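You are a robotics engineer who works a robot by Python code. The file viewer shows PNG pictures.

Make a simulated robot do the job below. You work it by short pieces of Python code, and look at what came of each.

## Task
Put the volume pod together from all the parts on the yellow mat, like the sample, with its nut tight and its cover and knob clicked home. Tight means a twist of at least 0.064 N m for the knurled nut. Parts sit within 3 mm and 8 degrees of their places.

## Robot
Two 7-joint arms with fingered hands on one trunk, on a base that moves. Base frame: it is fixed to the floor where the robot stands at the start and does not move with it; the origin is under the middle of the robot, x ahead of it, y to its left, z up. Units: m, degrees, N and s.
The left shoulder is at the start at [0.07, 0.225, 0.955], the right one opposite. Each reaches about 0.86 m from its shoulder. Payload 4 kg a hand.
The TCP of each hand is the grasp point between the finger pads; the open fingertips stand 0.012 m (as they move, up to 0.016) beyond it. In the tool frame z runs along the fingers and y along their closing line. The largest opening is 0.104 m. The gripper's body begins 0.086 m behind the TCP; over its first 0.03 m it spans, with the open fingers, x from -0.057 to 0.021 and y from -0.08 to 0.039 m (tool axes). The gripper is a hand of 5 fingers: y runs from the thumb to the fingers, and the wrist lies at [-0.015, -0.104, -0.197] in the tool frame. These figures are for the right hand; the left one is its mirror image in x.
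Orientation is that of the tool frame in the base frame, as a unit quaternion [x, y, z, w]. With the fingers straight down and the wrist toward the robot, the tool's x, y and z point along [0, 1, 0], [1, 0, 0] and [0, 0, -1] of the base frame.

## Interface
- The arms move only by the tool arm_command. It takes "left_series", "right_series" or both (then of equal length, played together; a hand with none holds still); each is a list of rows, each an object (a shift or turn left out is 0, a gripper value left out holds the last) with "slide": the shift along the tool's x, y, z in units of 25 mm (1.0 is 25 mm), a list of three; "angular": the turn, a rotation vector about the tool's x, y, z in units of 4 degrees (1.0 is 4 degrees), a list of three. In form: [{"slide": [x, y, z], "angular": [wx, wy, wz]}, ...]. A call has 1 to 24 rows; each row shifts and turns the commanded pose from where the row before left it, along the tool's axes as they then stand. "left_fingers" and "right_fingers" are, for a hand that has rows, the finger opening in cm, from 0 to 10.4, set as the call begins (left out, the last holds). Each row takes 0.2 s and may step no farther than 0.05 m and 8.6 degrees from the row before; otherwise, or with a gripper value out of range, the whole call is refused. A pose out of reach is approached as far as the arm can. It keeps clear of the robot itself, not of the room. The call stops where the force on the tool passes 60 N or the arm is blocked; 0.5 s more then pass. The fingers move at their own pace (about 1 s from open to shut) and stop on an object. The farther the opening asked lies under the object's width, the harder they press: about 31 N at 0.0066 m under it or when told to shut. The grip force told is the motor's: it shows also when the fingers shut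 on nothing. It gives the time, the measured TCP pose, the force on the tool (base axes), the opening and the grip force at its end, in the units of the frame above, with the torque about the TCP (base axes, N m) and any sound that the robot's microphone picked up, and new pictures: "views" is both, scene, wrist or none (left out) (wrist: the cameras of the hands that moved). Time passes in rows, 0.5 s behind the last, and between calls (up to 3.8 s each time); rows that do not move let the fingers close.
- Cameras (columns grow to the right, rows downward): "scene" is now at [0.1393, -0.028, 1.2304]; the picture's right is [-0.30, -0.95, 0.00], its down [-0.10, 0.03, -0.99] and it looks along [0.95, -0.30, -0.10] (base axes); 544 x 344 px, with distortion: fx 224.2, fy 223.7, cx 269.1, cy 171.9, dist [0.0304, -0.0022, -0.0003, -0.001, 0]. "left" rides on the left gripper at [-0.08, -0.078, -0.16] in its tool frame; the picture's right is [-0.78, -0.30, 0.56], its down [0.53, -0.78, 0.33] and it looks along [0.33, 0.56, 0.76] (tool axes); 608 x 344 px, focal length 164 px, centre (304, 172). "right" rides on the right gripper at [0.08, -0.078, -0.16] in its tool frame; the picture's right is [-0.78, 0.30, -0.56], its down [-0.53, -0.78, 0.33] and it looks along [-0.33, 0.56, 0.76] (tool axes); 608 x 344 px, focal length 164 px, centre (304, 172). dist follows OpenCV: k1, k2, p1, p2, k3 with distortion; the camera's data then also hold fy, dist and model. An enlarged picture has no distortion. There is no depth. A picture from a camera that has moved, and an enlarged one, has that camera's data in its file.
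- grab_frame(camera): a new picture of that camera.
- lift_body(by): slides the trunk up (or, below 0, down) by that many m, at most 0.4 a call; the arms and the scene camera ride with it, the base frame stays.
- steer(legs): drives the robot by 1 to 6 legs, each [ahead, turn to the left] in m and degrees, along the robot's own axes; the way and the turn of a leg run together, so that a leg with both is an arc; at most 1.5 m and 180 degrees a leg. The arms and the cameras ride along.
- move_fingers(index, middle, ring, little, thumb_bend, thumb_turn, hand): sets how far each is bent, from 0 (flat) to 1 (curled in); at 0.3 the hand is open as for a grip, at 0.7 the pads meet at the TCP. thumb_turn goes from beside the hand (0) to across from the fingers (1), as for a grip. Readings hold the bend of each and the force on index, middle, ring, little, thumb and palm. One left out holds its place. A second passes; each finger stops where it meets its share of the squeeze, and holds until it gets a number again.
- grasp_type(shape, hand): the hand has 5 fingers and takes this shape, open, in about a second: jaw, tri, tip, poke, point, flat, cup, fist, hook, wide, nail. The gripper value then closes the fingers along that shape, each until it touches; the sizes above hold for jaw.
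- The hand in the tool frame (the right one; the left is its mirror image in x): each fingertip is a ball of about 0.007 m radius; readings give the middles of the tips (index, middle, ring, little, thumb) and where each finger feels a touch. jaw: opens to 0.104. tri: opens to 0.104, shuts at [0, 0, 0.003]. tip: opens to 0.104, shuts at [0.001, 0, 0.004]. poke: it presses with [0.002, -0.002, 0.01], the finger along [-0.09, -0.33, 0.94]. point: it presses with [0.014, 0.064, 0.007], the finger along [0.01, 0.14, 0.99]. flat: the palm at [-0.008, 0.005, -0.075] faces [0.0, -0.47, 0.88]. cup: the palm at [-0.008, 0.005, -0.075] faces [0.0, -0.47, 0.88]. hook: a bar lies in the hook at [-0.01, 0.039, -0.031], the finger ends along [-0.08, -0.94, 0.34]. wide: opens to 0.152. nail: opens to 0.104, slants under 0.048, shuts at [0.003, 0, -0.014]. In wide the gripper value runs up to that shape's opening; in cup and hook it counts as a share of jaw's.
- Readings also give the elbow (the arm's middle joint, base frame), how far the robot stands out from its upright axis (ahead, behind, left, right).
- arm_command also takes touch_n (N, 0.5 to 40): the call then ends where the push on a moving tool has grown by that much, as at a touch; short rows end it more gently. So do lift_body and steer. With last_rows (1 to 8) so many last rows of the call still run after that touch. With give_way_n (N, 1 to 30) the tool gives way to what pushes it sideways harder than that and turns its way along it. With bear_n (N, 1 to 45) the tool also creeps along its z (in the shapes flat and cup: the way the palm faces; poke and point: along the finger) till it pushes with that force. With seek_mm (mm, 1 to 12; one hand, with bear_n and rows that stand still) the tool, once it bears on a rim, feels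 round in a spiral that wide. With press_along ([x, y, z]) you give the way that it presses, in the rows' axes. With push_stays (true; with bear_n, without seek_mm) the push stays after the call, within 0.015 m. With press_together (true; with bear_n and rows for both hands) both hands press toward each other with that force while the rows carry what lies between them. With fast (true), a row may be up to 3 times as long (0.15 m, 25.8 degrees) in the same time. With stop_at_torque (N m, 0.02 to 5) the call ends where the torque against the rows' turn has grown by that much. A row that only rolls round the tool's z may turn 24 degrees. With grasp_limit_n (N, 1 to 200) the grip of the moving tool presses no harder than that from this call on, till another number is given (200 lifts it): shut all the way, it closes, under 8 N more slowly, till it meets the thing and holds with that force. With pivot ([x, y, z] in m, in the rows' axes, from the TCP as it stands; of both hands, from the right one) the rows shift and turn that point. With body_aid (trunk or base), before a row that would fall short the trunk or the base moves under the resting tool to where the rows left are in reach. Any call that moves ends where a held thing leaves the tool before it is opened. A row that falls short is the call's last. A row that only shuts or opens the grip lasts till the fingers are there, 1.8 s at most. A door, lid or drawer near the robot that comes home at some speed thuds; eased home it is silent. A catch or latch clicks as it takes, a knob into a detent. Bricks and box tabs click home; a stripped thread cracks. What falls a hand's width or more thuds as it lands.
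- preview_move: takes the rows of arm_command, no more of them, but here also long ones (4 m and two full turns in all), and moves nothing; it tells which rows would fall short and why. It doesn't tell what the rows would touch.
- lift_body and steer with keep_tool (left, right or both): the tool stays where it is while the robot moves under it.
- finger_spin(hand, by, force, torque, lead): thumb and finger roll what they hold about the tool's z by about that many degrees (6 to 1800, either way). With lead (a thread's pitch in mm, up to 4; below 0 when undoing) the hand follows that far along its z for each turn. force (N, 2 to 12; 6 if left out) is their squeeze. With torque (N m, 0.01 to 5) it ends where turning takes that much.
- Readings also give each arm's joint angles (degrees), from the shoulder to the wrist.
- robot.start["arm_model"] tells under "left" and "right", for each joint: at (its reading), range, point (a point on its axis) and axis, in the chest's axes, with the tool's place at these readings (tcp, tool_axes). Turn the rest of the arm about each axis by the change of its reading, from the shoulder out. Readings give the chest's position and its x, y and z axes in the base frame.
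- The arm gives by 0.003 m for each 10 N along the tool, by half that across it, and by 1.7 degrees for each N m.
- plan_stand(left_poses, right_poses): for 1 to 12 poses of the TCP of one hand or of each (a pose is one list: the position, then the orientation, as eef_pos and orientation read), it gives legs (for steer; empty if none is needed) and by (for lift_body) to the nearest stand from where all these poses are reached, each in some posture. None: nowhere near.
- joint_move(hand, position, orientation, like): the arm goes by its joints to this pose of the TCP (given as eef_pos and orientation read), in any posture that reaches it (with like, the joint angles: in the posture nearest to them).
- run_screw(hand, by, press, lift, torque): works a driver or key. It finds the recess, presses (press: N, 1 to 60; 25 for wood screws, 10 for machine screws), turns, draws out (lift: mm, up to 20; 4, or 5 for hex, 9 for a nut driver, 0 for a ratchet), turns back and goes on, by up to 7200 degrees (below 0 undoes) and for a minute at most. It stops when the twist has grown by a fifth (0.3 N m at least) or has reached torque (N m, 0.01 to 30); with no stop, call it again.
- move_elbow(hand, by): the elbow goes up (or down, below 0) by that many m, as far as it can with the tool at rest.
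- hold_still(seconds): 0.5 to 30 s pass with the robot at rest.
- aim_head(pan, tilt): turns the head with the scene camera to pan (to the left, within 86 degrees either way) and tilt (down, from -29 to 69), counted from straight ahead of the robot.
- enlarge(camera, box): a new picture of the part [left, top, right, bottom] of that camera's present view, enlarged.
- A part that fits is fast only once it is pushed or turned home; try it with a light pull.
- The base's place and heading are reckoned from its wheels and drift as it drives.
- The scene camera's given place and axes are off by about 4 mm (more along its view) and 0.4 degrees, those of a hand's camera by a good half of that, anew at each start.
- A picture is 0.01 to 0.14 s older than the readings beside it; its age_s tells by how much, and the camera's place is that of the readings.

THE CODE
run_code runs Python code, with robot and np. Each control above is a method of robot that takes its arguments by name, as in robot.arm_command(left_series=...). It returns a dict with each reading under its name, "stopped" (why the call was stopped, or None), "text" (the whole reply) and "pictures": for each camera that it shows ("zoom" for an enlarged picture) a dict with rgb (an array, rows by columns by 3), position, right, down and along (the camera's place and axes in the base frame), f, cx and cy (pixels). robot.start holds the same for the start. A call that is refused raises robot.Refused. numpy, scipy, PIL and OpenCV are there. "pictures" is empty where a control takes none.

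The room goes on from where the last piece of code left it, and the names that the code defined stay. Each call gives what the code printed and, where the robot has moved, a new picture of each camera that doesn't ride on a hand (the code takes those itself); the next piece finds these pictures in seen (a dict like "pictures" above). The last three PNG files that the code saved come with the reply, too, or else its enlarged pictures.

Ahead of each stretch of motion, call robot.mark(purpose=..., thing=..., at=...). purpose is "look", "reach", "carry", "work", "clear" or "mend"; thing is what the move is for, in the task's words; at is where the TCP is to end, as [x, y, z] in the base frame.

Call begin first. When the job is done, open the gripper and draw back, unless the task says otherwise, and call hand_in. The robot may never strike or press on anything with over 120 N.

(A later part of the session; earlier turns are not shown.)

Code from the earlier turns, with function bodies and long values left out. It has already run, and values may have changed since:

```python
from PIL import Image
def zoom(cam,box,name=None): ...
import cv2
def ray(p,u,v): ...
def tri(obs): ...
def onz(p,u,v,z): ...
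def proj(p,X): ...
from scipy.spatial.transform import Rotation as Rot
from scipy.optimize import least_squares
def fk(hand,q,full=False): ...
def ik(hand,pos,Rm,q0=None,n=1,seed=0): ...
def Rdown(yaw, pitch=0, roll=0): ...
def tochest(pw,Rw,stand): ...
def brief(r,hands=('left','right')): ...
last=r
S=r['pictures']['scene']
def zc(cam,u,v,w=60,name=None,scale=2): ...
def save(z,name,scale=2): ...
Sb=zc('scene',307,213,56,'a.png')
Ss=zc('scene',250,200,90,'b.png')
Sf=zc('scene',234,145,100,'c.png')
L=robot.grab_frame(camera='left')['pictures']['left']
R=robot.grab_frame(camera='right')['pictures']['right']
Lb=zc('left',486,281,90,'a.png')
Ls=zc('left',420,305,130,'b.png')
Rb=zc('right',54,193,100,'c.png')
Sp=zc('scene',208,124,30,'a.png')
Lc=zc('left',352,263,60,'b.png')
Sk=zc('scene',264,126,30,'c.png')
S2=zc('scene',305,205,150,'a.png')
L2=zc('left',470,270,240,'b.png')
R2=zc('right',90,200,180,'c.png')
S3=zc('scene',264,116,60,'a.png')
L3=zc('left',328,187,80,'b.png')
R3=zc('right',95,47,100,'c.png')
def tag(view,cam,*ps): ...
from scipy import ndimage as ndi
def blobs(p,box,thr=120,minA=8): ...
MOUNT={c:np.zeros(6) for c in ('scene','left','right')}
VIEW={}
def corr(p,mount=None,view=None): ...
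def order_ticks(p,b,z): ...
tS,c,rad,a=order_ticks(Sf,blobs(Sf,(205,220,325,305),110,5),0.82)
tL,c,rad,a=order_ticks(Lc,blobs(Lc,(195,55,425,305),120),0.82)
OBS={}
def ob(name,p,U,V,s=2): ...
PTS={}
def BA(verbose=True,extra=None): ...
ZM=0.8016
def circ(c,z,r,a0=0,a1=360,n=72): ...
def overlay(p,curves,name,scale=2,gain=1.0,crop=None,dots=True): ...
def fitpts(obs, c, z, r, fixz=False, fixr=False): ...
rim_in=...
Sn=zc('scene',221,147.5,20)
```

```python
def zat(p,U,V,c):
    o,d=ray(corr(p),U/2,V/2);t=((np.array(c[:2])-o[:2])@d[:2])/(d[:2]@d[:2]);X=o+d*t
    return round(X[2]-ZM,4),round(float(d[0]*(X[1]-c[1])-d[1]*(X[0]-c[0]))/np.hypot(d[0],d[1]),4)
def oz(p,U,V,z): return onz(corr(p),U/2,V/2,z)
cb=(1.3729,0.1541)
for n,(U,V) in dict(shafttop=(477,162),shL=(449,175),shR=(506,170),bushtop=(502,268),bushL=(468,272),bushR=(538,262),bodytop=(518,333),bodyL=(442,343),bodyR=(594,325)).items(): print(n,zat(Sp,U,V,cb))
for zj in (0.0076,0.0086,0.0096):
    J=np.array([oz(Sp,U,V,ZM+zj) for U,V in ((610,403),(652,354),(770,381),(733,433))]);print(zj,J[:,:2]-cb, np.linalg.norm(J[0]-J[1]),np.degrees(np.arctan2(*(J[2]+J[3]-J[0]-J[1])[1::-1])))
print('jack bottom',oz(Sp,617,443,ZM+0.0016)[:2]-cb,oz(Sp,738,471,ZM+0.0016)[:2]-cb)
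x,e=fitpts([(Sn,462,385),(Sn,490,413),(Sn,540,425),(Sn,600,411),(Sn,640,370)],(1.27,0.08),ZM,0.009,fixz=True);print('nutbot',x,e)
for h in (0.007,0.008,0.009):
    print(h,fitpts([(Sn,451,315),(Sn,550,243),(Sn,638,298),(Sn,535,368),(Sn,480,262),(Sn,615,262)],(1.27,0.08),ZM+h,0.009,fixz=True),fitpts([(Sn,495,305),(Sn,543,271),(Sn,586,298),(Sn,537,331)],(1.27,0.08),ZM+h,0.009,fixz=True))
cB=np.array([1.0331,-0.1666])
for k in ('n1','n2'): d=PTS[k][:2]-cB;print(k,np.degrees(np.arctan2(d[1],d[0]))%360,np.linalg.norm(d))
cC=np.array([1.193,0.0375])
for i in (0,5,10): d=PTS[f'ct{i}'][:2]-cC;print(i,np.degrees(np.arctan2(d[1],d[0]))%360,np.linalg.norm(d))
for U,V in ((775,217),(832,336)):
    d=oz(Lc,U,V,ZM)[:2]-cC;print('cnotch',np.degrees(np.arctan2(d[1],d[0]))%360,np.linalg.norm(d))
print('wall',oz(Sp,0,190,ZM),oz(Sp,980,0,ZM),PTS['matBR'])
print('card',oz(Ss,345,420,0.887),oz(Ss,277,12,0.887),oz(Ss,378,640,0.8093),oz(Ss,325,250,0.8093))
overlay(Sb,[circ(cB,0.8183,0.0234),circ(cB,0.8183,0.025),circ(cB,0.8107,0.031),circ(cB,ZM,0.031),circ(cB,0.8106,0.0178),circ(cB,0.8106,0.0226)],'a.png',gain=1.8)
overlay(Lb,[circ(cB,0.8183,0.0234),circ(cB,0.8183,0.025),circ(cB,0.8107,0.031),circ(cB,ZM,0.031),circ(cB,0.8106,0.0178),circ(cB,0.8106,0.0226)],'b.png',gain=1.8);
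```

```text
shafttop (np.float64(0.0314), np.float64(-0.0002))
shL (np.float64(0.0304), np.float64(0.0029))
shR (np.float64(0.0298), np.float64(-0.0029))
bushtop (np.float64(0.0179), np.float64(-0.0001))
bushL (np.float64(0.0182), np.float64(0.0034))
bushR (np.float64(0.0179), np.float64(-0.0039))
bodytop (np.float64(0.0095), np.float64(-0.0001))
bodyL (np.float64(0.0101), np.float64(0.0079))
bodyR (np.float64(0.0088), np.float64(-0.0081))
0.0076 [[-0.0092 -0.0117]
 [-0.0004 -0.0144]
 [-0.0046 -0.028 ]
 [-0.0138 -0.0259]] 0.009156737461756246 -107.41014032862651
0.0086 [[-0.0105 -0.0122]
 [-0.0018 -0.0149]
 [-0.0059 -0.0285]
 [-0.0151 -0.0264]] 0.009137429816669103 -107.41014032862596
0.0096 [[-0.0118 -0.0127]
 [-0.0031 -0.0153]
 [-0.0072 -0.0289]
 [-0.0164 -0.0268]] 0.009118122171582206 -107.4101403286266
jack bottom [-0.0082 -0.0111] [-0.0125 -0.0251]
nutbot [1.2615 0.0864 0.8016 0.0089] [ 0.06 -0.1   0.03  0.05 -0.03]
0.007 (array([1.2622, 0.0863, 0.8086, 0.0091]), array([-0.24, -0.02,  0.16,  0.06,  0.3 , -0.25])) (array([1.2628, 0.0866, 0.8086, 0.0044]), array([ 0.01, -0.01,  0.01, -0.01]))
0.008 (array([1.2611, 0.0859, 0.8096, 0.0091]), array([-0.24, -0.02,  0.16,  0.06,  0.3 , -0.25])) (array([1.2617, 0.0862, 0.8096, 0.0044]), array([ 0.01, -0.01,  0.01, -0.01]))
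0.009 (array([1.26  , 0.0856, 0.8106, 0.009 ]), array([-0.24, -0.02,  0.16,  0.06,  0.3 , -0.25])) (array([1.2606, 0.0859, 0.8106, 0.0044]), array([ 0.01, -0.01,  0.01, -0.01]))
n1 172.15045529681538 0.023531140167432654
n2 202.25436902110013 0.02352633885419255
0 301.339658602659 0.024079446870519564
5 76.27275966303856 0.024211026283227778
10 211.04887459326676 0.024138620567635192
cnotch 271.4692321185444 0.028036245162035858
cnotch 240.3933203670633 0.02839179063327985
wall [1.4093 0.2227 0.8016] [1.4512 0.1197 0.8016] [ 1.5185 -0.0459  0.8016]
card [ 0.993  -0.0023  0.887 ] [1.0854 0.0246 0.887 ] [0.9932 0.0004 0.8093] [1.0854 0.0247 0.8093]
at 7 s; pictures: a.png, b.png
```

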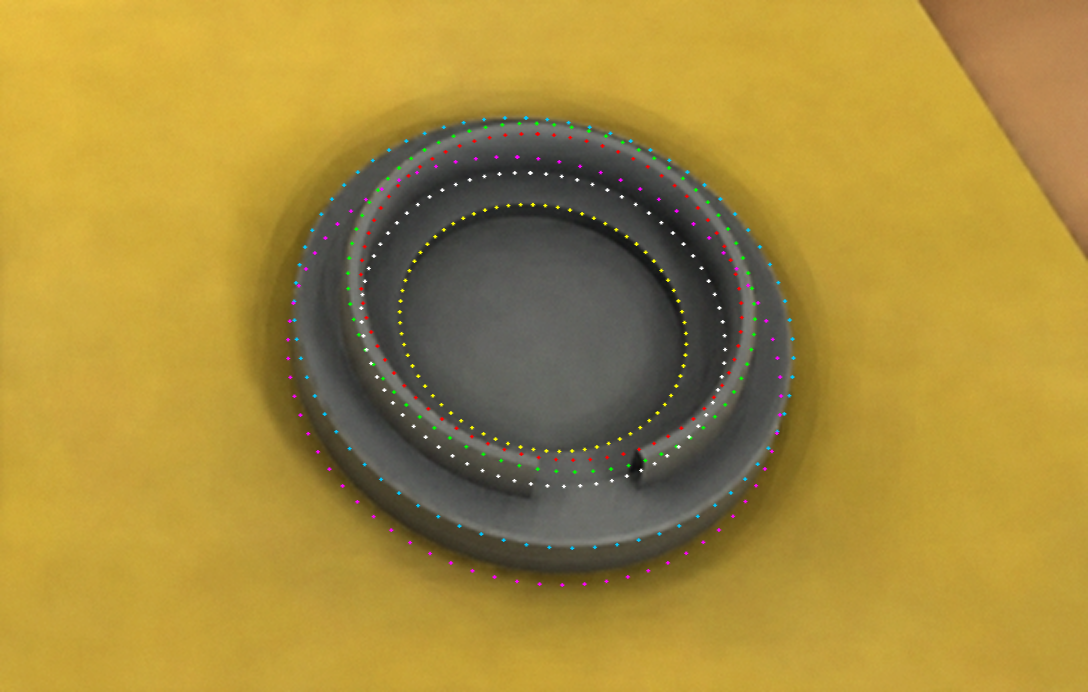

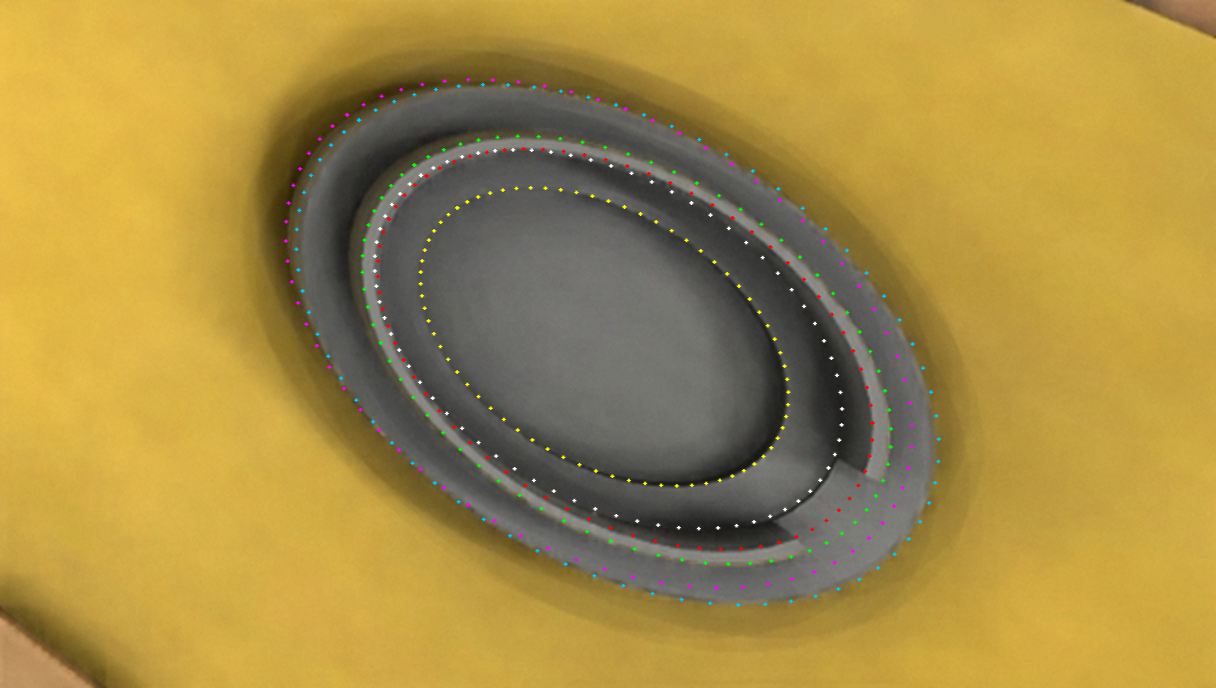

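```python
from scipy.spatial.transform import Slerp
from scipy.interpolate import CubicSpline, PchipInterpolator
def pose(hand,r=None):
    r=r or last
    return np.array(r[hand+'_eef_pos']),Rot.from_quat(r[hand+'_orientation']).as_matrix()
def yawof(R): return np.degrees(np.arctan2(R[1,1],R[0,1]))
def rows_from(P,Rs):
    rows=[]
    for i in range(1,len(P)):
        rows.append({'slide':[float(x) for x in Rs[i-1].T@(P[i]-P[i-1])/0.025],'angular':[float(x) for x in np.degrees(Rot.from_matrix(Rs[i-1].T@Rs[i]).as_rotvec())/4]})
    return rows
def path(p0,R0,wps,vmax=0.04,wmax=7.0,n=None,ease=0.6):
    Ps=[np.array(p0,float)]+[np.array(w[0],float) for w in wps];Rs=[R0]+[w[1] for w in wps]
    seg=[max(np.linalg.norm(Ps[i+1]-Ps[i])/vmax,np.degrees(Rot.from_matrix(Rs[i].T@Rs[i+1]).magnitude())/wmax,1e-3) for i in range(len(wps))]
    s=np.r_[0,np.cumsum(seg)];sp=PchipInterpolator(s,np.array(Ps)) if len(wps)>1 else (lambda t:Ps[0]+np.outer(t/s[-1],Ps[1]-Ps[0]))
    sl=Slerp(s,Rot.from_matrix(Rs));N=n or max(1,int(np.ceil(s[-1]*1.15)))
    while True:
        t=np.linspace(0,1,N+1);t=((1-ease)*t+ease*(3*t*t-2*t**3))*s[-1];t=np.clip(t,0,s[-1])
        P=sp(t);RR=sl(t).as_matrix();rows=rows_from(P,RR)
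        if n or (max(np.linalg.norm(r['slide']) for r in rows)*0.025<min(0.0495,vmax*1.25) and max(np.linalg.norm(r['angular']) for r in rows)*4<8.5): return rows,P,RR
        N+=1
STILL={'slide':[0,0,0],'angular':[0,0,0]}
def cmd(hand,rows,fingers=None,**kw):
    global last
    a={hand+'_series':rows}
    if fingers is not None: a[hand+'_fingers']=fingers
    r=robot.arm_command(**a,**kw);last=r;return r
def rep(hand,r=None,full=False):
    r=r or last;p,R=pose(hand,r)
    print(f"t={r['time']} stop={r['stopped']} {hand} pos={p} yaw={yawof(R):.1f} z={R[:,2]} F={r[hand+'_force']} M={r[hand+'_moment']} w={r[hand+'_gripper_width']} gf={r[hand+'_finger_force']} ff={r[hand+'_finger forces']}")
    known=('left_','right_','time','trunk travel','robot x','stands out','chest ','head pan')
    for l in r['text'].split('\n'):
        if full or not l.startswith(known) or 'mean' in l: print('  |',l)
def go(hand,wps,fingers=None,vmax=0.04,wmax=7.0,n=None,ease=0.6,extra=0,**kw):
    p0,R0=pose(hand);rows,P,RR=path(p0,R0,wps,vmax,wmax,n,ease)
    r=cmd(hand,rows+[STILL]*extra,fingers,**kw);rep(hand,r);return r
def prev(hand,wps,**kw):
    p0,R0=pose(hand);rows,P,RR=path(p0,R0,wps,**kw)
    r=robot.preview_move(**{hand+'_series':rows});print(len(rows),r['text']);return r
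stand=(0.6132,-0.0758,-14.0,1.074)
for k,c in dict(pot=cb,nut=(1.2615,0.0863),cover=cC,knob=(1.3627,-0.0434),base=cB).items():
    out=[]
    for yaw in range(-120,121,15):
        p,R=tochest([*c,0.825],Rdown(yaw),stand);e,q=ik('left',p,R)[0]
        if e<0.1: out.append(yaw)
    print(k,out)
for yaw in (35,50,65):
    prev('left',[([1.345,0.143,0.92],Rdown(yaw)),([*cb,0.826],Rdown(yaw))])
```

```text
pot [-75, -60, -45, -30, -15, 0, 15, 30, 45, 60, 75, 90]
nut [-120, -105, -90, -75, -60, -45, -30, -15, 0, 15, 30, 45, 60, 75, 90, 105, 120]
cover [-120, -105, -90, -75, -60, -45, -30, -15, 0, 15, 30, 45, 60, 75, 90, 105, 120]
knob [-75, -60, -45, -30, -15, 0, 15, 30, 45, 60]
base [-120, -105, -90, -75, -60, -45, -30, -15, 0, 15, 30, 45, 60, 75, 90]
13 every row is in reach
left fingertips at the last pose, as now bent (base frame): [[1.423, 0.183, 0.824], [1.414, 0.198, 0.823], [1.406, 0.212, 0.827], [1.395, 0.223, 0.846], [1.324, 0.121, 0.825]]
14 every row is in reach
left fingertips at the last pose, as now bent (base frame): [[1.414, 0.195, 0.824], [1.402, 0.207, 0.823], [1.39, 0.219, 0.827], [1.376, 0.226, 0.846], [1.335, 0.11, 0.825]]
16 every row is in reach
left fingertips at the last pose, as now bent (base frame): [[1.402, 0.205, 0.824], [1.387, 0.213, 0.823], [1.372, 0.221, 0.827], [1.357, 0.225, 0.846], [1.347, 0.101, 0.825]]
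at 7 s; pictures: scene
```

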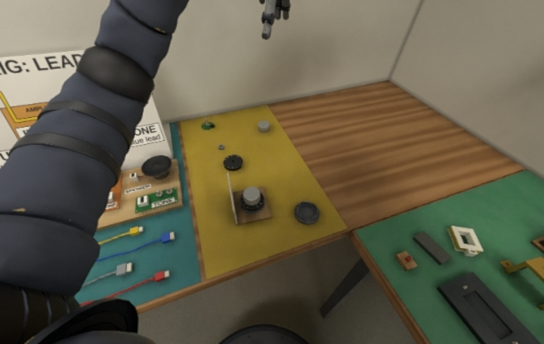

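```python
robot.mark(purpose='reach',thing='board with the pot',at=[1.373,0.154,0.826])
last=robot.grasp_type(shape='tip',hand='left');print(last['left_fingertips'],last['left_bend'])
r=go('left',[([1.31,0.10,0.98],Rdown(35)),([1.352,0.145,0.885],Rdown(50))],fingers=2.6)
print(r['left_fingertips'],r['left_bend'],r['left_joint angles'],r['left_elbow'])
def grab(cam,view):
    p=robot.grab_frame(camera=cam)['pictures'][cam];tag(view,cam,p);return p
def zat3(p,X,w=60,name=None):
    u,v=proj(corr(p),np.array(X,float));H,W=p['rgb'].shape[:2];h=w*H/W
    u=float(np.clip(u,w/2,W-w/2));v=float(np.clip(v,h/2,H-h/2))
    z=zc(p['cam'],u,v,w,name);tag(p['view'],p['cam'],z);return z
La=grab('left','L2');save(La,'a.png')
La1=zat3(La,[*cb,0.815],110,'b.png')
S=grab('scene','S1');Sa=zat3(S,[1.352,0.145,0.89],130,'c.png')
```

```text
[[0.0003, 0.0576, 0.0022], [0.0086, -0.0041, -0.0429], [0.0258, -0.0084, -0.0504], [0.0358, -0.0086, -0.0554], [0.0003, -0.0587, 0.0026]] [0.31, 0.9, 0.92, 0.92, 0.3, 0.97]
t=11.2 stop=None left pos=[1.3519 0.1454 0.8831] yaw=49.9 z=[ 0.  0. -1.] F=[0.3, -0.5, 0.1] M=[0.03, 0.0, 0.01] w=0.026 gf=0.0 ff=[0.0, 0.0, 0.1, 0.1, 0.0, 0.1]
  | left joints allow a turn about the tool's z of: [130.0, -50.0]
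[[-0.0009, 0.0199, 0.0043], [0.0085, -0.0043, -0.047], [0.025, -0.0067, -0.0553], [0.0366, -0.0077, -0.0615], [0.0002, -0.0208, 0.0034]] [0.59, 0.93, 0.95, 0.96, 0.6, 1.0] [82.2, 43.0, -74.9, 72.9, 44.3, -97.6, 87.5] [1.0338, 0.2696, 1.042]
at 11 s; pictures: scene, a.png, b.png, c.png
```

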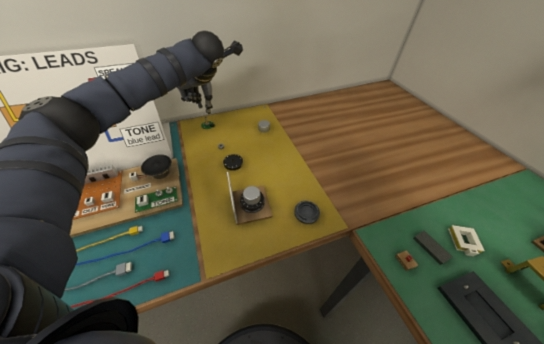

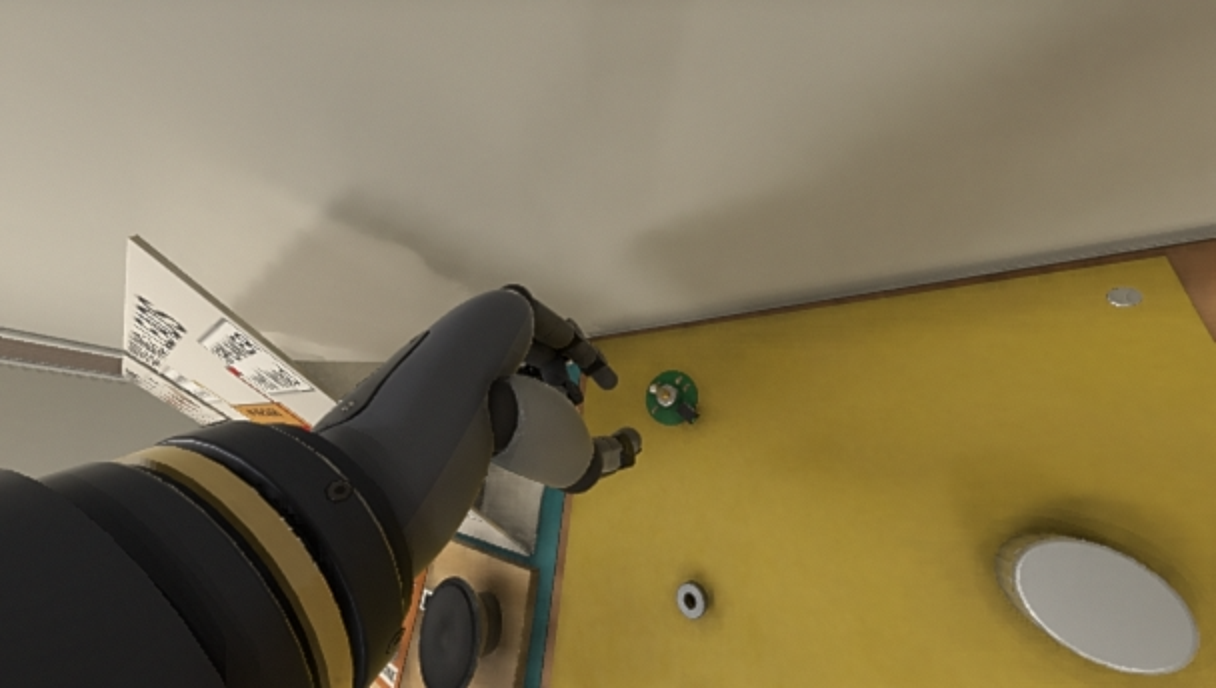

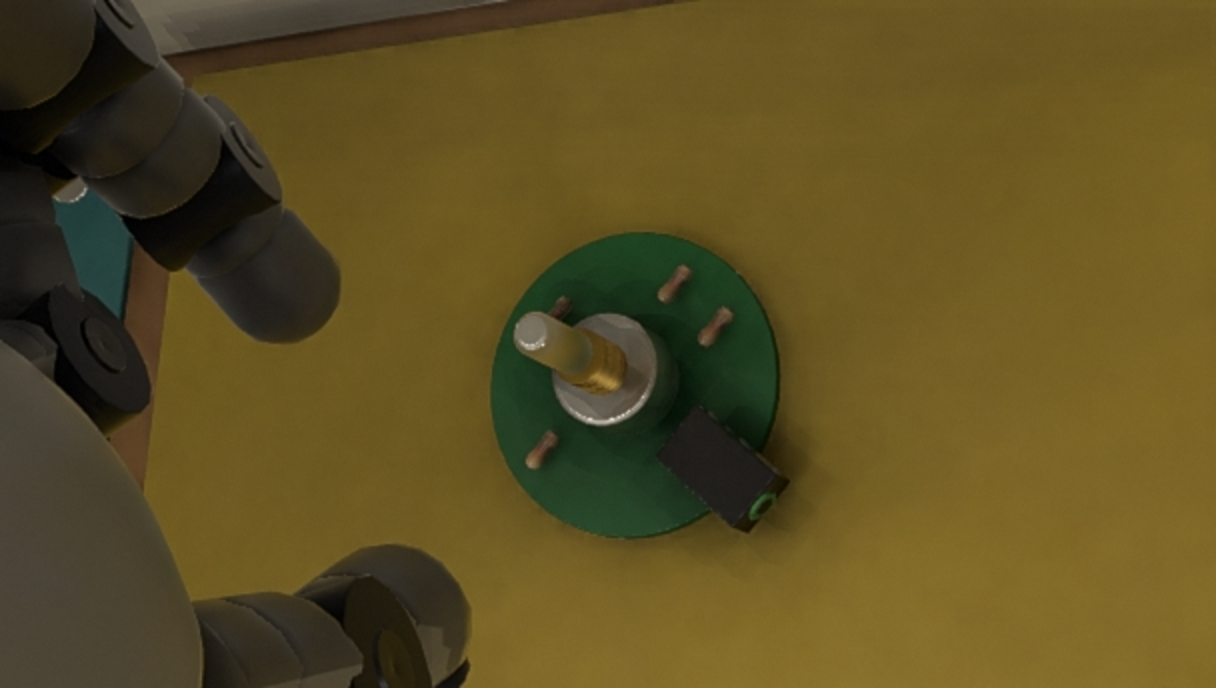

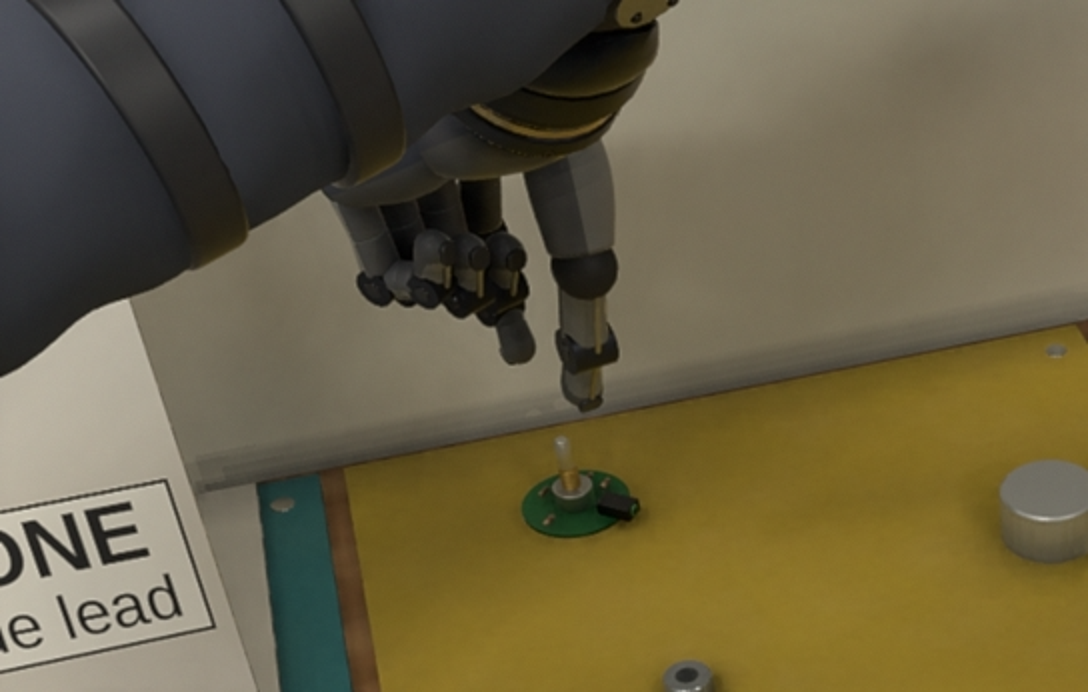

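```python
La2=zat3(La,[1.2615,0.0863,0.808],70,'a.png')
La3=zat3(La,[1.507,-0.042,0.802],100,'b.png')
p,Rm=pose('left');tips=np.array(last['left_fingertips'])@Rm.T+p
Sa2=zat3(S,(tips[0]+tips[4])/2,40,'c.png')
print(tips[[0,4]],proj(corr(Sa2),tips[[0,4]])*2,proj(corr(La1),tips[[0,4]])*2, 0.007/np.linalg.norm(tips[0]-La1['position'])*La1['f']*2)
```

```text
[[1.3654 0.16   0.8788]
 [1.3383 0.1296 0.8797]] [[441.0826 280.7542]
 [645.1735 412.3302]] [[301.9049 260.4778]
 [408.7813 598.3403]] 61.17569029334401
at 11 s; pictures: a.png, b.png, c.png
```

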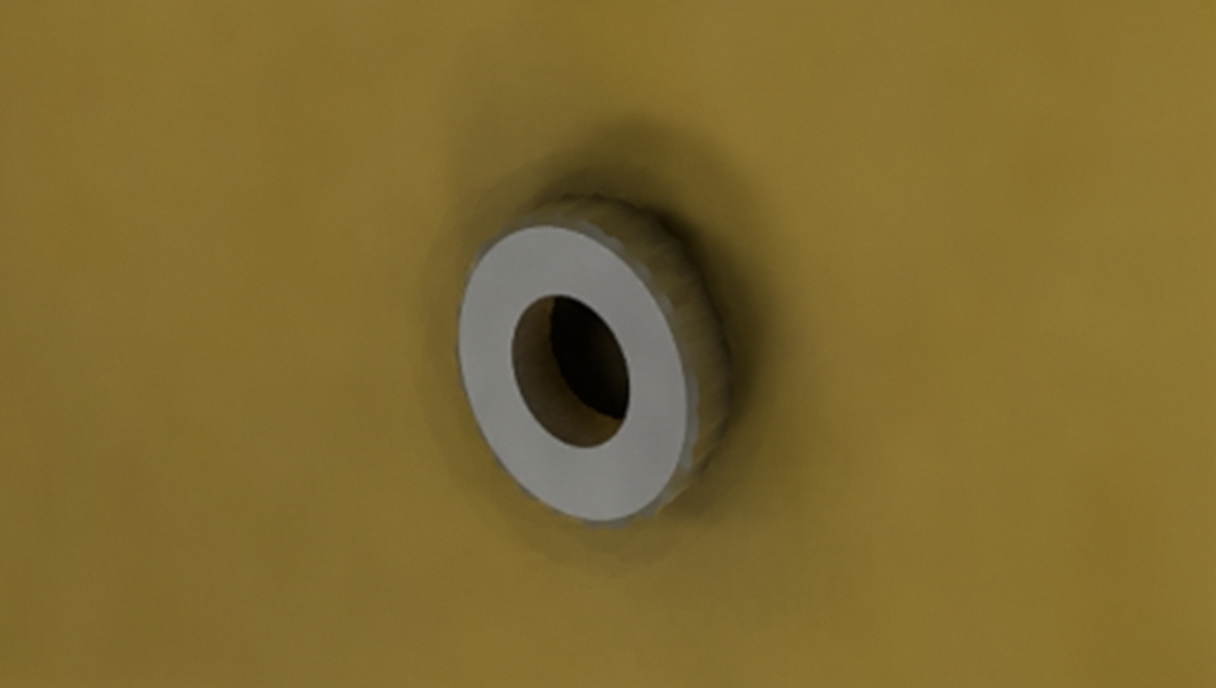

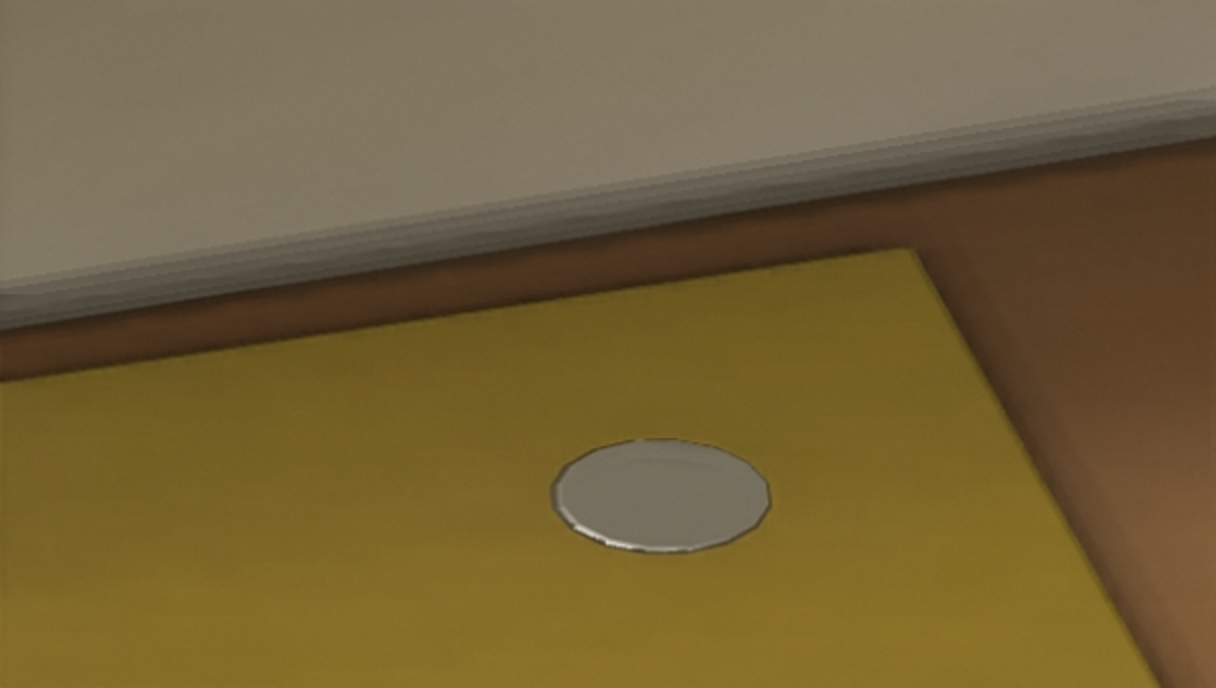

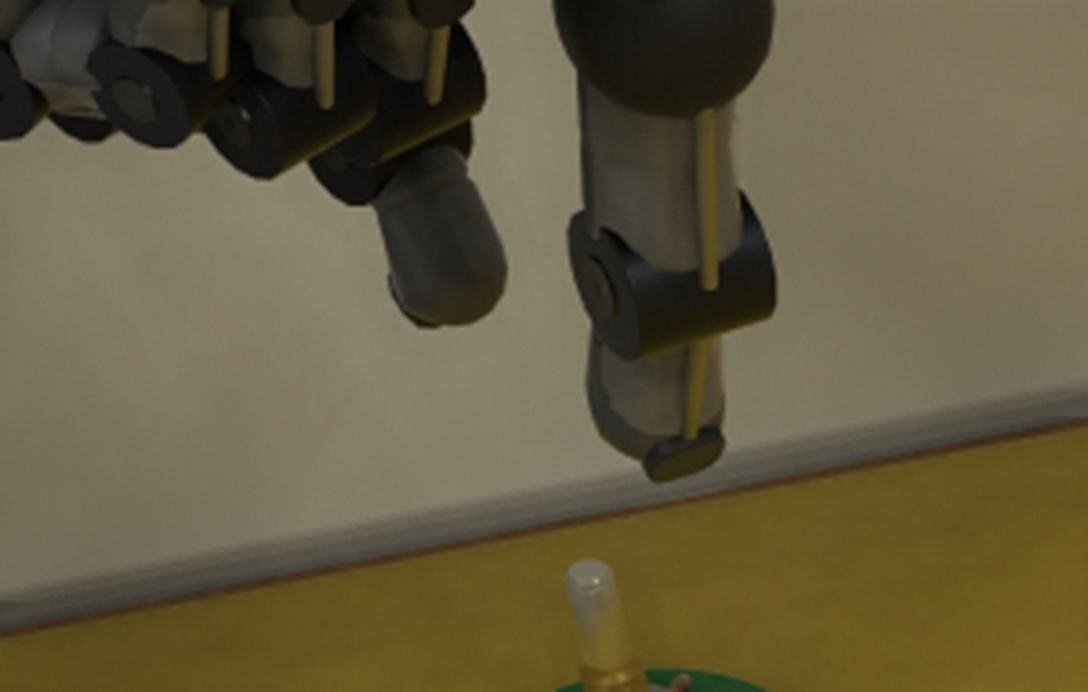

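```python
ob('matBR',La3,914,249);ob('stud',La3,661,495)
ob('shaft0',Sp,477,160);ob('shaft0',La1,532,333)
ob('nut0',Sn,540.5,301);ob('nut0',La2,570.5,371)
ob('rA',Sp,430,465);ob('rA',La1,542,450)
ob('rB',Sp,645,322);ob('rB',La1,715,327)
ob('jk',Sp,755,427);ob('jk',La1,762,506)
ob('tipI',Sa2,449,270);ob('tipI',La1,281,283)
ob('tipT',Sa2,654,397);ob('tipT',La1,396,619)
KNOWN={'tipI':(tips[0],0.0006),'tipT':(tips[4],0.0006)}
def extra(P):
    r=[]
    for k,(X,s) in KNOWN.items(): r+=list((P[k]-X)/s)
    return r
BA(extra=extra)
```

```text
cost 17.866177207782332
scene [ 3.2816  2.438  -2.9509] [-0.4389  0.3506  0.3888]
left [ 1.6722 -2.295   0.5907] [-0.1703 -0.1128  0.0676]
right [ 0.5635  0.4478 -0.4876] [-0.0438 -0.0708 -0.2575]
L1 [-0.1   0.17  0.06] [-0.04 -0.04  0.01]
L2 [ 0.16 -0.26 -0.03] [ 0.03  0.03 -0.  ]
R1 [ 0.02  0.02 -0.02] [-0.   -0.01 -0.02]
S1 [ 0.03  0.02 -0.03] [-0.01  0.01  0.01]
ct0 [1.2049 0.0176 0.8112] [('S1', 0.05), ('L1', 0.02)]
ct3 [1.2147 0.0476 0.8112] [('S1', 0.06), ('L1', 0.02)]
ct5 [1.198  0.062  0.8112] [('S1', 0.01), ('L1', 0.0)]
ct7 [1.1766 0.0569 0.8113] [('S1', 0.08), ('L1', 0.03)]
ct10 [1.1715 0.0258 0.8112] [('S1', 0.09), ('L1', 0.03)]
matFR [ 0.9972 -0.261   0.7986] [('S1', 0.28), ('L1', 0.52), ('R1', 0.4)]
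green [ 0.9908 -0.2759  0.7993] [('S1', 0.08), ('L1', 0.83), ('R1', 0.56)]
matBR [ 1.5189 -0.0452  0.7986] [('S1', 0.09), ('L1', 0.1), ('R1', 0.1), ('L2', 0.01)]
stud [ 1.4967 -0.0374  0.7988] [('S1', 0.16), ('L1', 0.3), ('R1', 0.16), ('L2', 0.03)]
plate1 [ 1.1074 -0.0566  0.8068] [('S1', 0.22), ('L1', 0.28)]
plate2 [ 1.0162 -0.0831  0.8068] [('S1', 0.31), ('L1', 0.4)]
card1 [1.0833 0.0274 0.885 ] [('S1', 0.04), ('L1', 0.05)]
n1 [ 1.0083 -0.1639  0.8158] [('S1', 0.02), ('L1', 0.38), ('R1', 0.42)]
n2 [ 1.0099 -0.1761  0.8156] [('S1', 0.16), ('L1', 0.19), ('R1', 0.34)]
st0 [ 1.039  -0.0532  0.8287] [('S1', 0.04), ('L1', 0.05)]
st1 [ 1.0307 -0.0456  0.8289] [('S1', 0.07), ('L1', 0.09)]
shaft0 [1.3717 0.155  0.8317] [('S1', 0.11), ('L2', 0.05)]
nut0 [1.2603 0.0871 0.8078] [('S1', 0.04), ('L2', 0.01)]
rA [1.3575 0.1629 0.8024] [('S1', 0.07), ('L2', 0.04)]
rB [1.3834 0.1451 0.8026] [('S1', 0.04), ('L2', 0.02)]
jk [1.3632 0.1285 0.8043] [('S1', 0.05), ('L2', 0.02)]
tipI [1.3645 0.1601 0.8789] [('S1', 0.36), ('L2', 0.13)]
tipT [1.3383 0.1293 0.8796] [('S1', 0.21), ('L2', 0.08)]
at 11 s; pictures: none, as the robot has not moved
```

```python
ZM=0.7995
R50=Rdown(50);gp=np.array([-0.0005,-0.0003,0.004])
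T=np.array([1.3716,0.1550,0.8228])-R50@gp;print(T)
r=go('left',[(T+[-0.003,-0.001,0.025],R50),(T,R50)],vmax=0.014)
La=grab('left','L3');La1=zat3(La,[1.3716,0.155,0.82],90,'a.png')
S=grab('scene','S1');Sa=zat3(S,[1.3716,0.155,0.83],45,'b.png')
p,Rm=pose('left');tips=np.array(last['left_fingertips'])@Rm.T+p;print(tips[[0,4]],last['left_fingertips'])
```

```text
[1.3714 0.1556 0.8268]
t=12.9 stop=None left pos=[1.3705 0.1551 0.831 ] yaw=49.9 z=[ 0.0007  0.0019 -1.    ] F=[-0.9, 0.1, -0.1] M=[0.03, -0.01, 0.0] w=0.026 gf=0.1 ff=[0.0, 0.0, 0.1, 0.0, 0.1, 0.1]
  | left joints allow a turn about the tool's z of: [120.0, -40.0]
[[1.384  0.1697 0.8267]
 [1.3569 0.1393 0.8276]] [[-0.0009, 0.0199, 0.0043], [0.0085, -0.0043, -0.047], [0.025, -0.0067, -0.0553], [0.0366, -0.0077, -0.0615], [0.0002, -0.0208, 0.0034]]
at 13 s; pictures: scene, a.png, b.png
```

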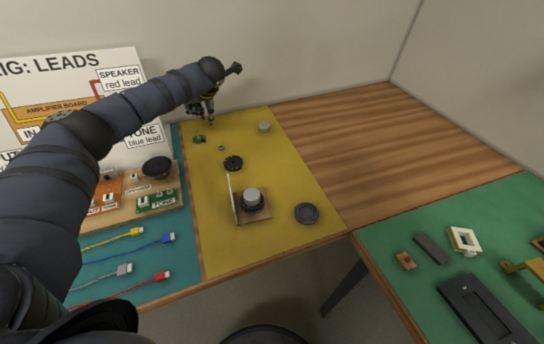

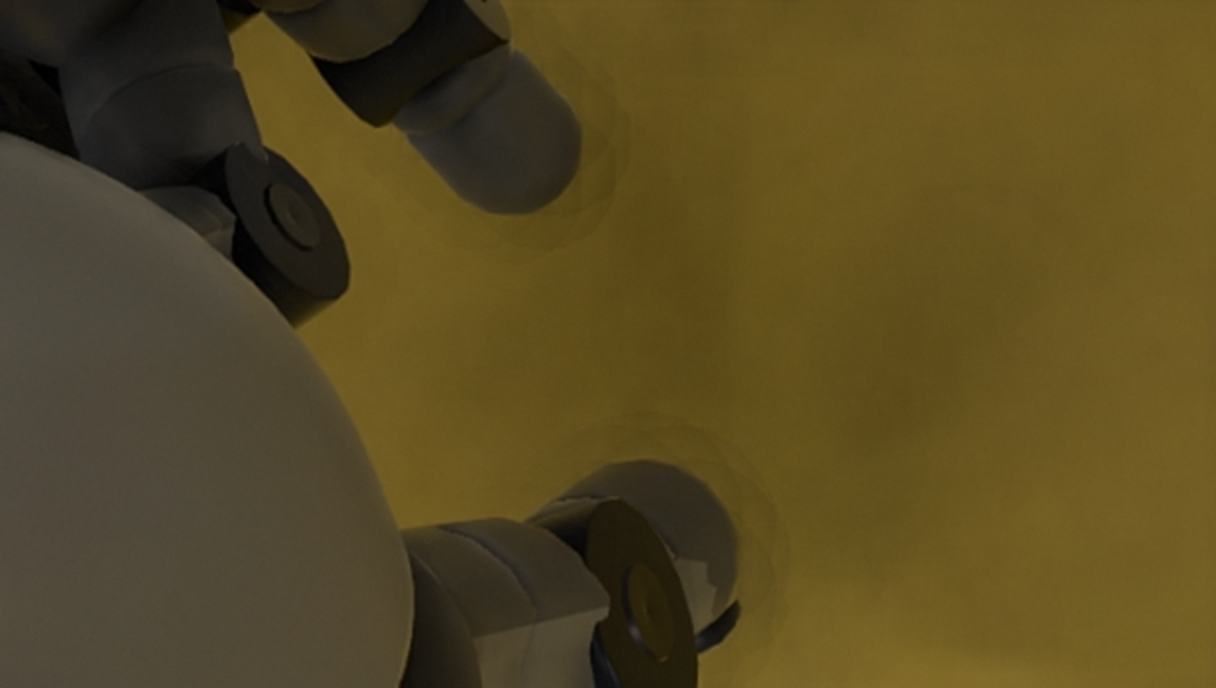

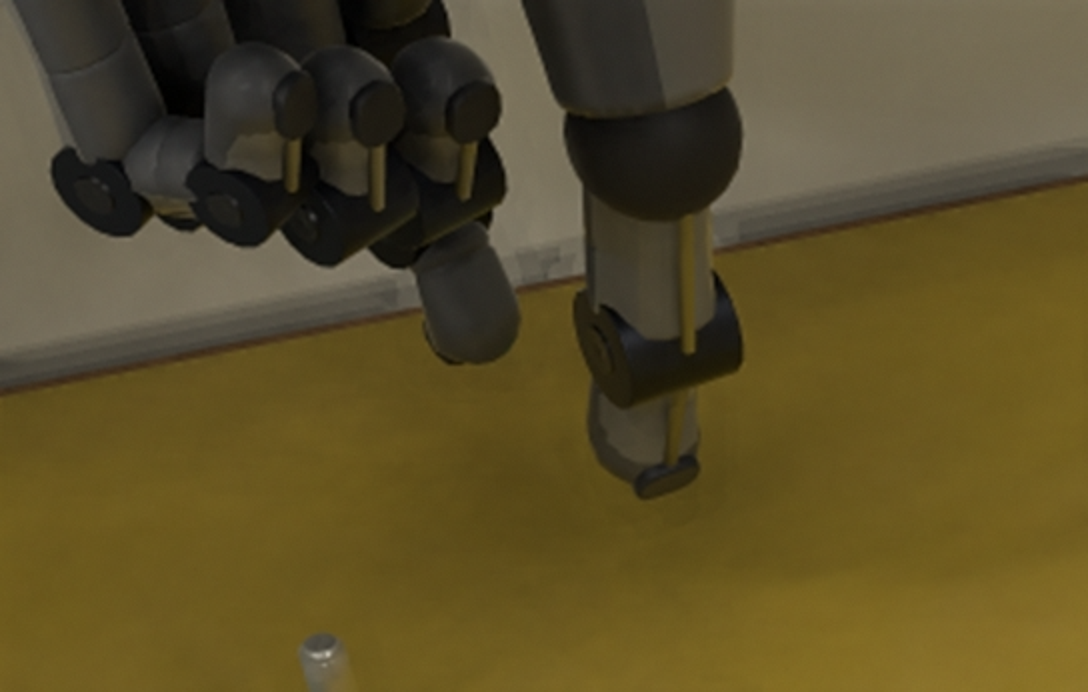

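```python
print(last['text'])
save(La,'a.png')
Sp=zc('scene',199,138,30,'b.png');tag('S1','scene',Sp)
Sf2=zc('scene',250,170,190,'c.png');tag('S1','scene',Sf2)
```

```text
time: 12.9
left_eef_pos: [1.3705, 0.1551, 0.831]
left_orientation: [0.343, 0.939, 0.001, 0.0]
left_force: [-0.9, 0.1, -0.1]
left_moment: [0.03, -0.01, 0.0]
left_gripper_width: 0.026
left_finger_force: 0.1
left_shape: tip
left_bend: [0.59, 0.93, 0.95, 0.96, 0.6, 1.0]
left_finger forces: [0.0, 0.0, 0.1, 0.0, 0.1, 0.1]
left_fingertips: [[-0.0009, 0.0199, 0.0043], [0.0085, -0.0043, -0.047], [0.025, -0.0067, -0.0553], [0.0366, -0.0077, -0.0615], [0.0002, -0.0208, 0.0034]]
left_joint angles: [77.2, 40.7, -75.6, 65.8, 41.7, -89.6, 87.3]
left_elbow: [1.0356, 0.2583, 1.0242]
right_eef_pos: [1.0285, -0.5071, 1.1805]
right_orientation: [0.788, 0.615, 0.0, -0.001]
right_force: [-0.6, 0.2, -1.3]
right_moment: [0.0, 0.01, 0.02]
right_gripper_width: 0.1038
right_finger_force: 0.0
right_shape: jaw
right_bend: [0.3, 0.3, 0.3, 0.3, 0.3, 0.97]
right_finger forces: [0.0, 0.1, 0.0, 0.0, 0.1, 0.0]
right_fingertips: [[0.0058, 0.058, 0.0033], [-0.0119, 0.0586, 0.0043], [-0.028, 0.0588, -0.0001], [-0.0429, 0.057, -0.0182], [0.0, -0.0587, 0.0016]]
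right_joint angles: [100.3, 51.6, -44.2, 95.3, -105.4, 114.8, -146.3]
right_elbow: [0.7702, -0.6022, 1.1315]
left joints allow a turn about the tool's z of: [120.0, -40.0]
trunk travel left (down, up): [-0.57, 0.37]
robot x, y, heading: [0.6152, -0.0736, -14.1]
stands out: [0.717, 0.27, 0.496, 0.555]
chest position: [0.6137, -0.0765, 1.0776]
chest axes: [[0.9702, -0.2422, -0.0002], [0.2422, 0.9702, 0.0001], [0.0002, -0.0001, 1.0]]
head pan, tilt: [17.0, 48.1]
at 13 s; pictures: a.png, b.png, c.png
```

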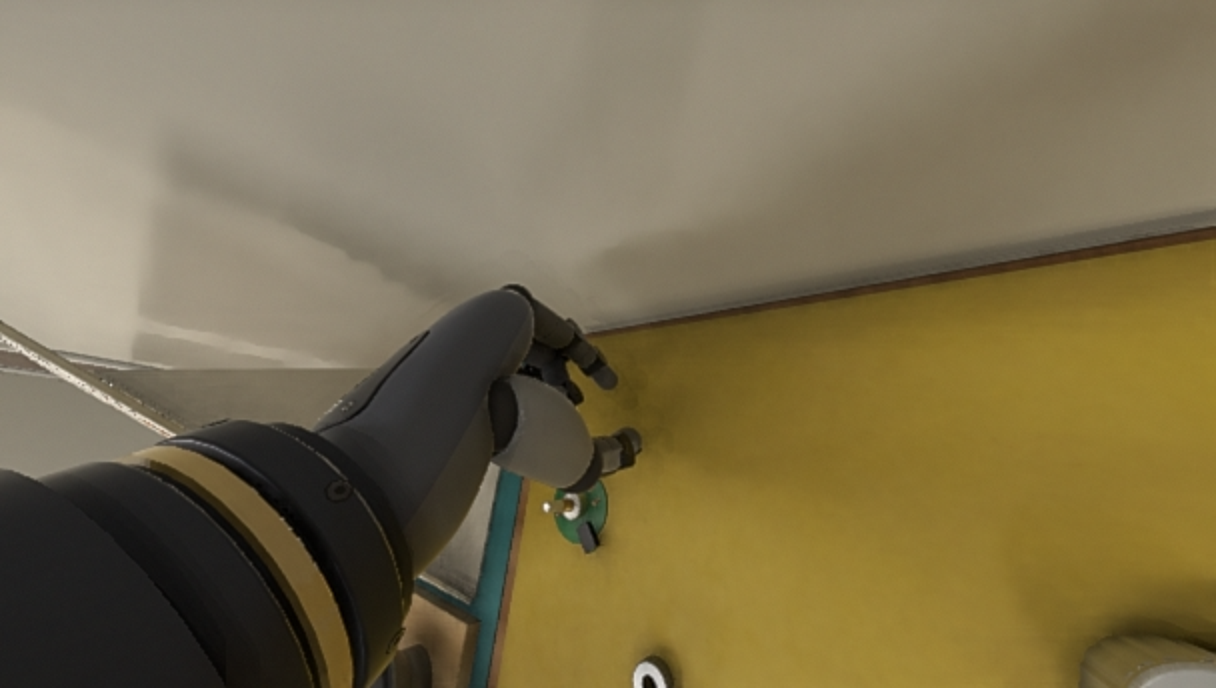

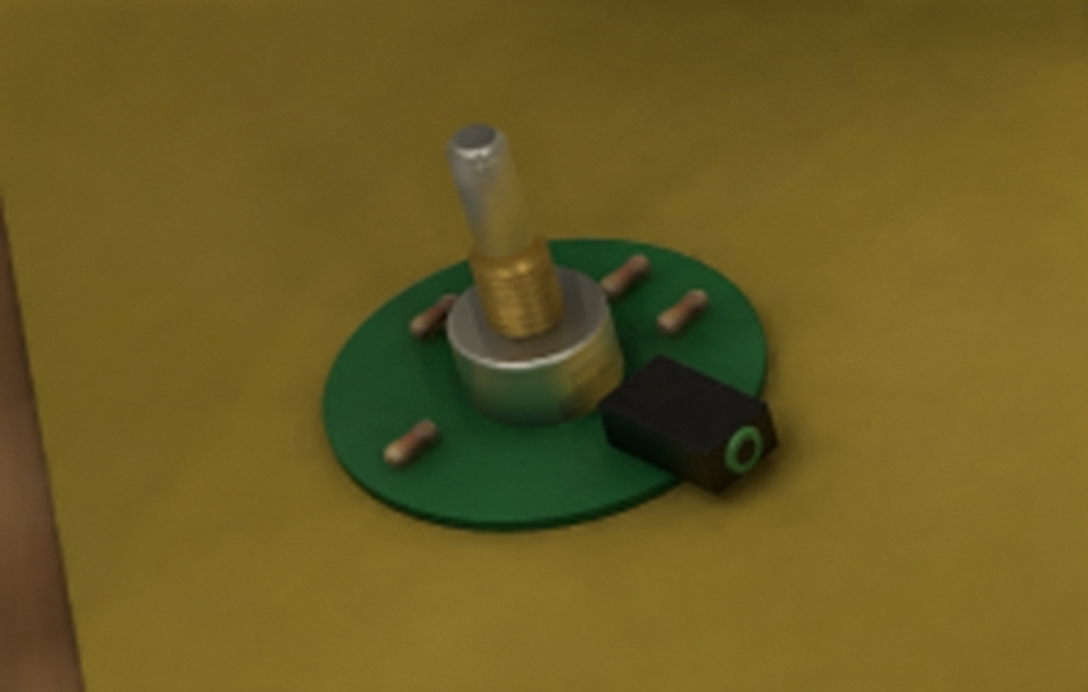

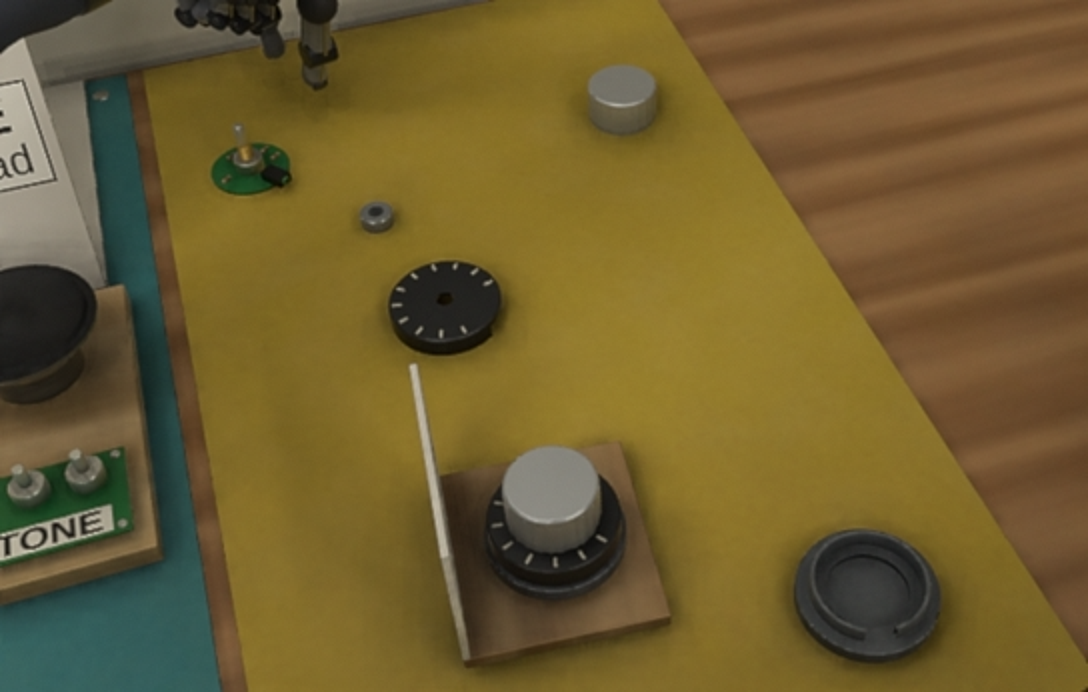

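```python
print(Sb['position'],Sb['along'],Sa2['position'],Sa2['along'],Sp['position'],Sp['along'])
tag('S3','scene',Sp,Sf2,S,Sa)
La1=zc('left',288,256,80,'a.png');tag('L3','left',La1)
x,e=fitpts([(Sp,324,400),(Sp,590,238),(Sp,767,345),(Sp,500,523),(Sp,380,488),(Sp,640,492),(Sp,420,281)],(1.3,0.17),ZM+0.0016,0.022,fixz=True);print(x,e)
print(oz(Sp,476,137,0.8317),oz(Sp,744,450,0.8043))
print(oz(Sf2,444,299,0.8112),oz(Sf2,376,211,0.8078))
```

```text
[ 0.7418 -0.0837  1.2835] [ 0.667   0.0351 -0.7442] [ 0.7419 -0.0837  1.2809] [ 0.6668  0.0352 -0.7444] [ 0.7419 -0.0837  1.286 ] [ 0.6668  0.0352 -0.7444]
[1.302  0.1687 0.8011 0.0223] [ 0.12 -0.05 -0.03  0.36 -0.41 -0.08  0.08]
[1.3023 0.1687 0.8317] [1.2878 0.1442 0.8043]
[1.1922 0.0389 0.8112] [1.2607 0.0872 0.8078]
at 13 s; pictures: a.png
```

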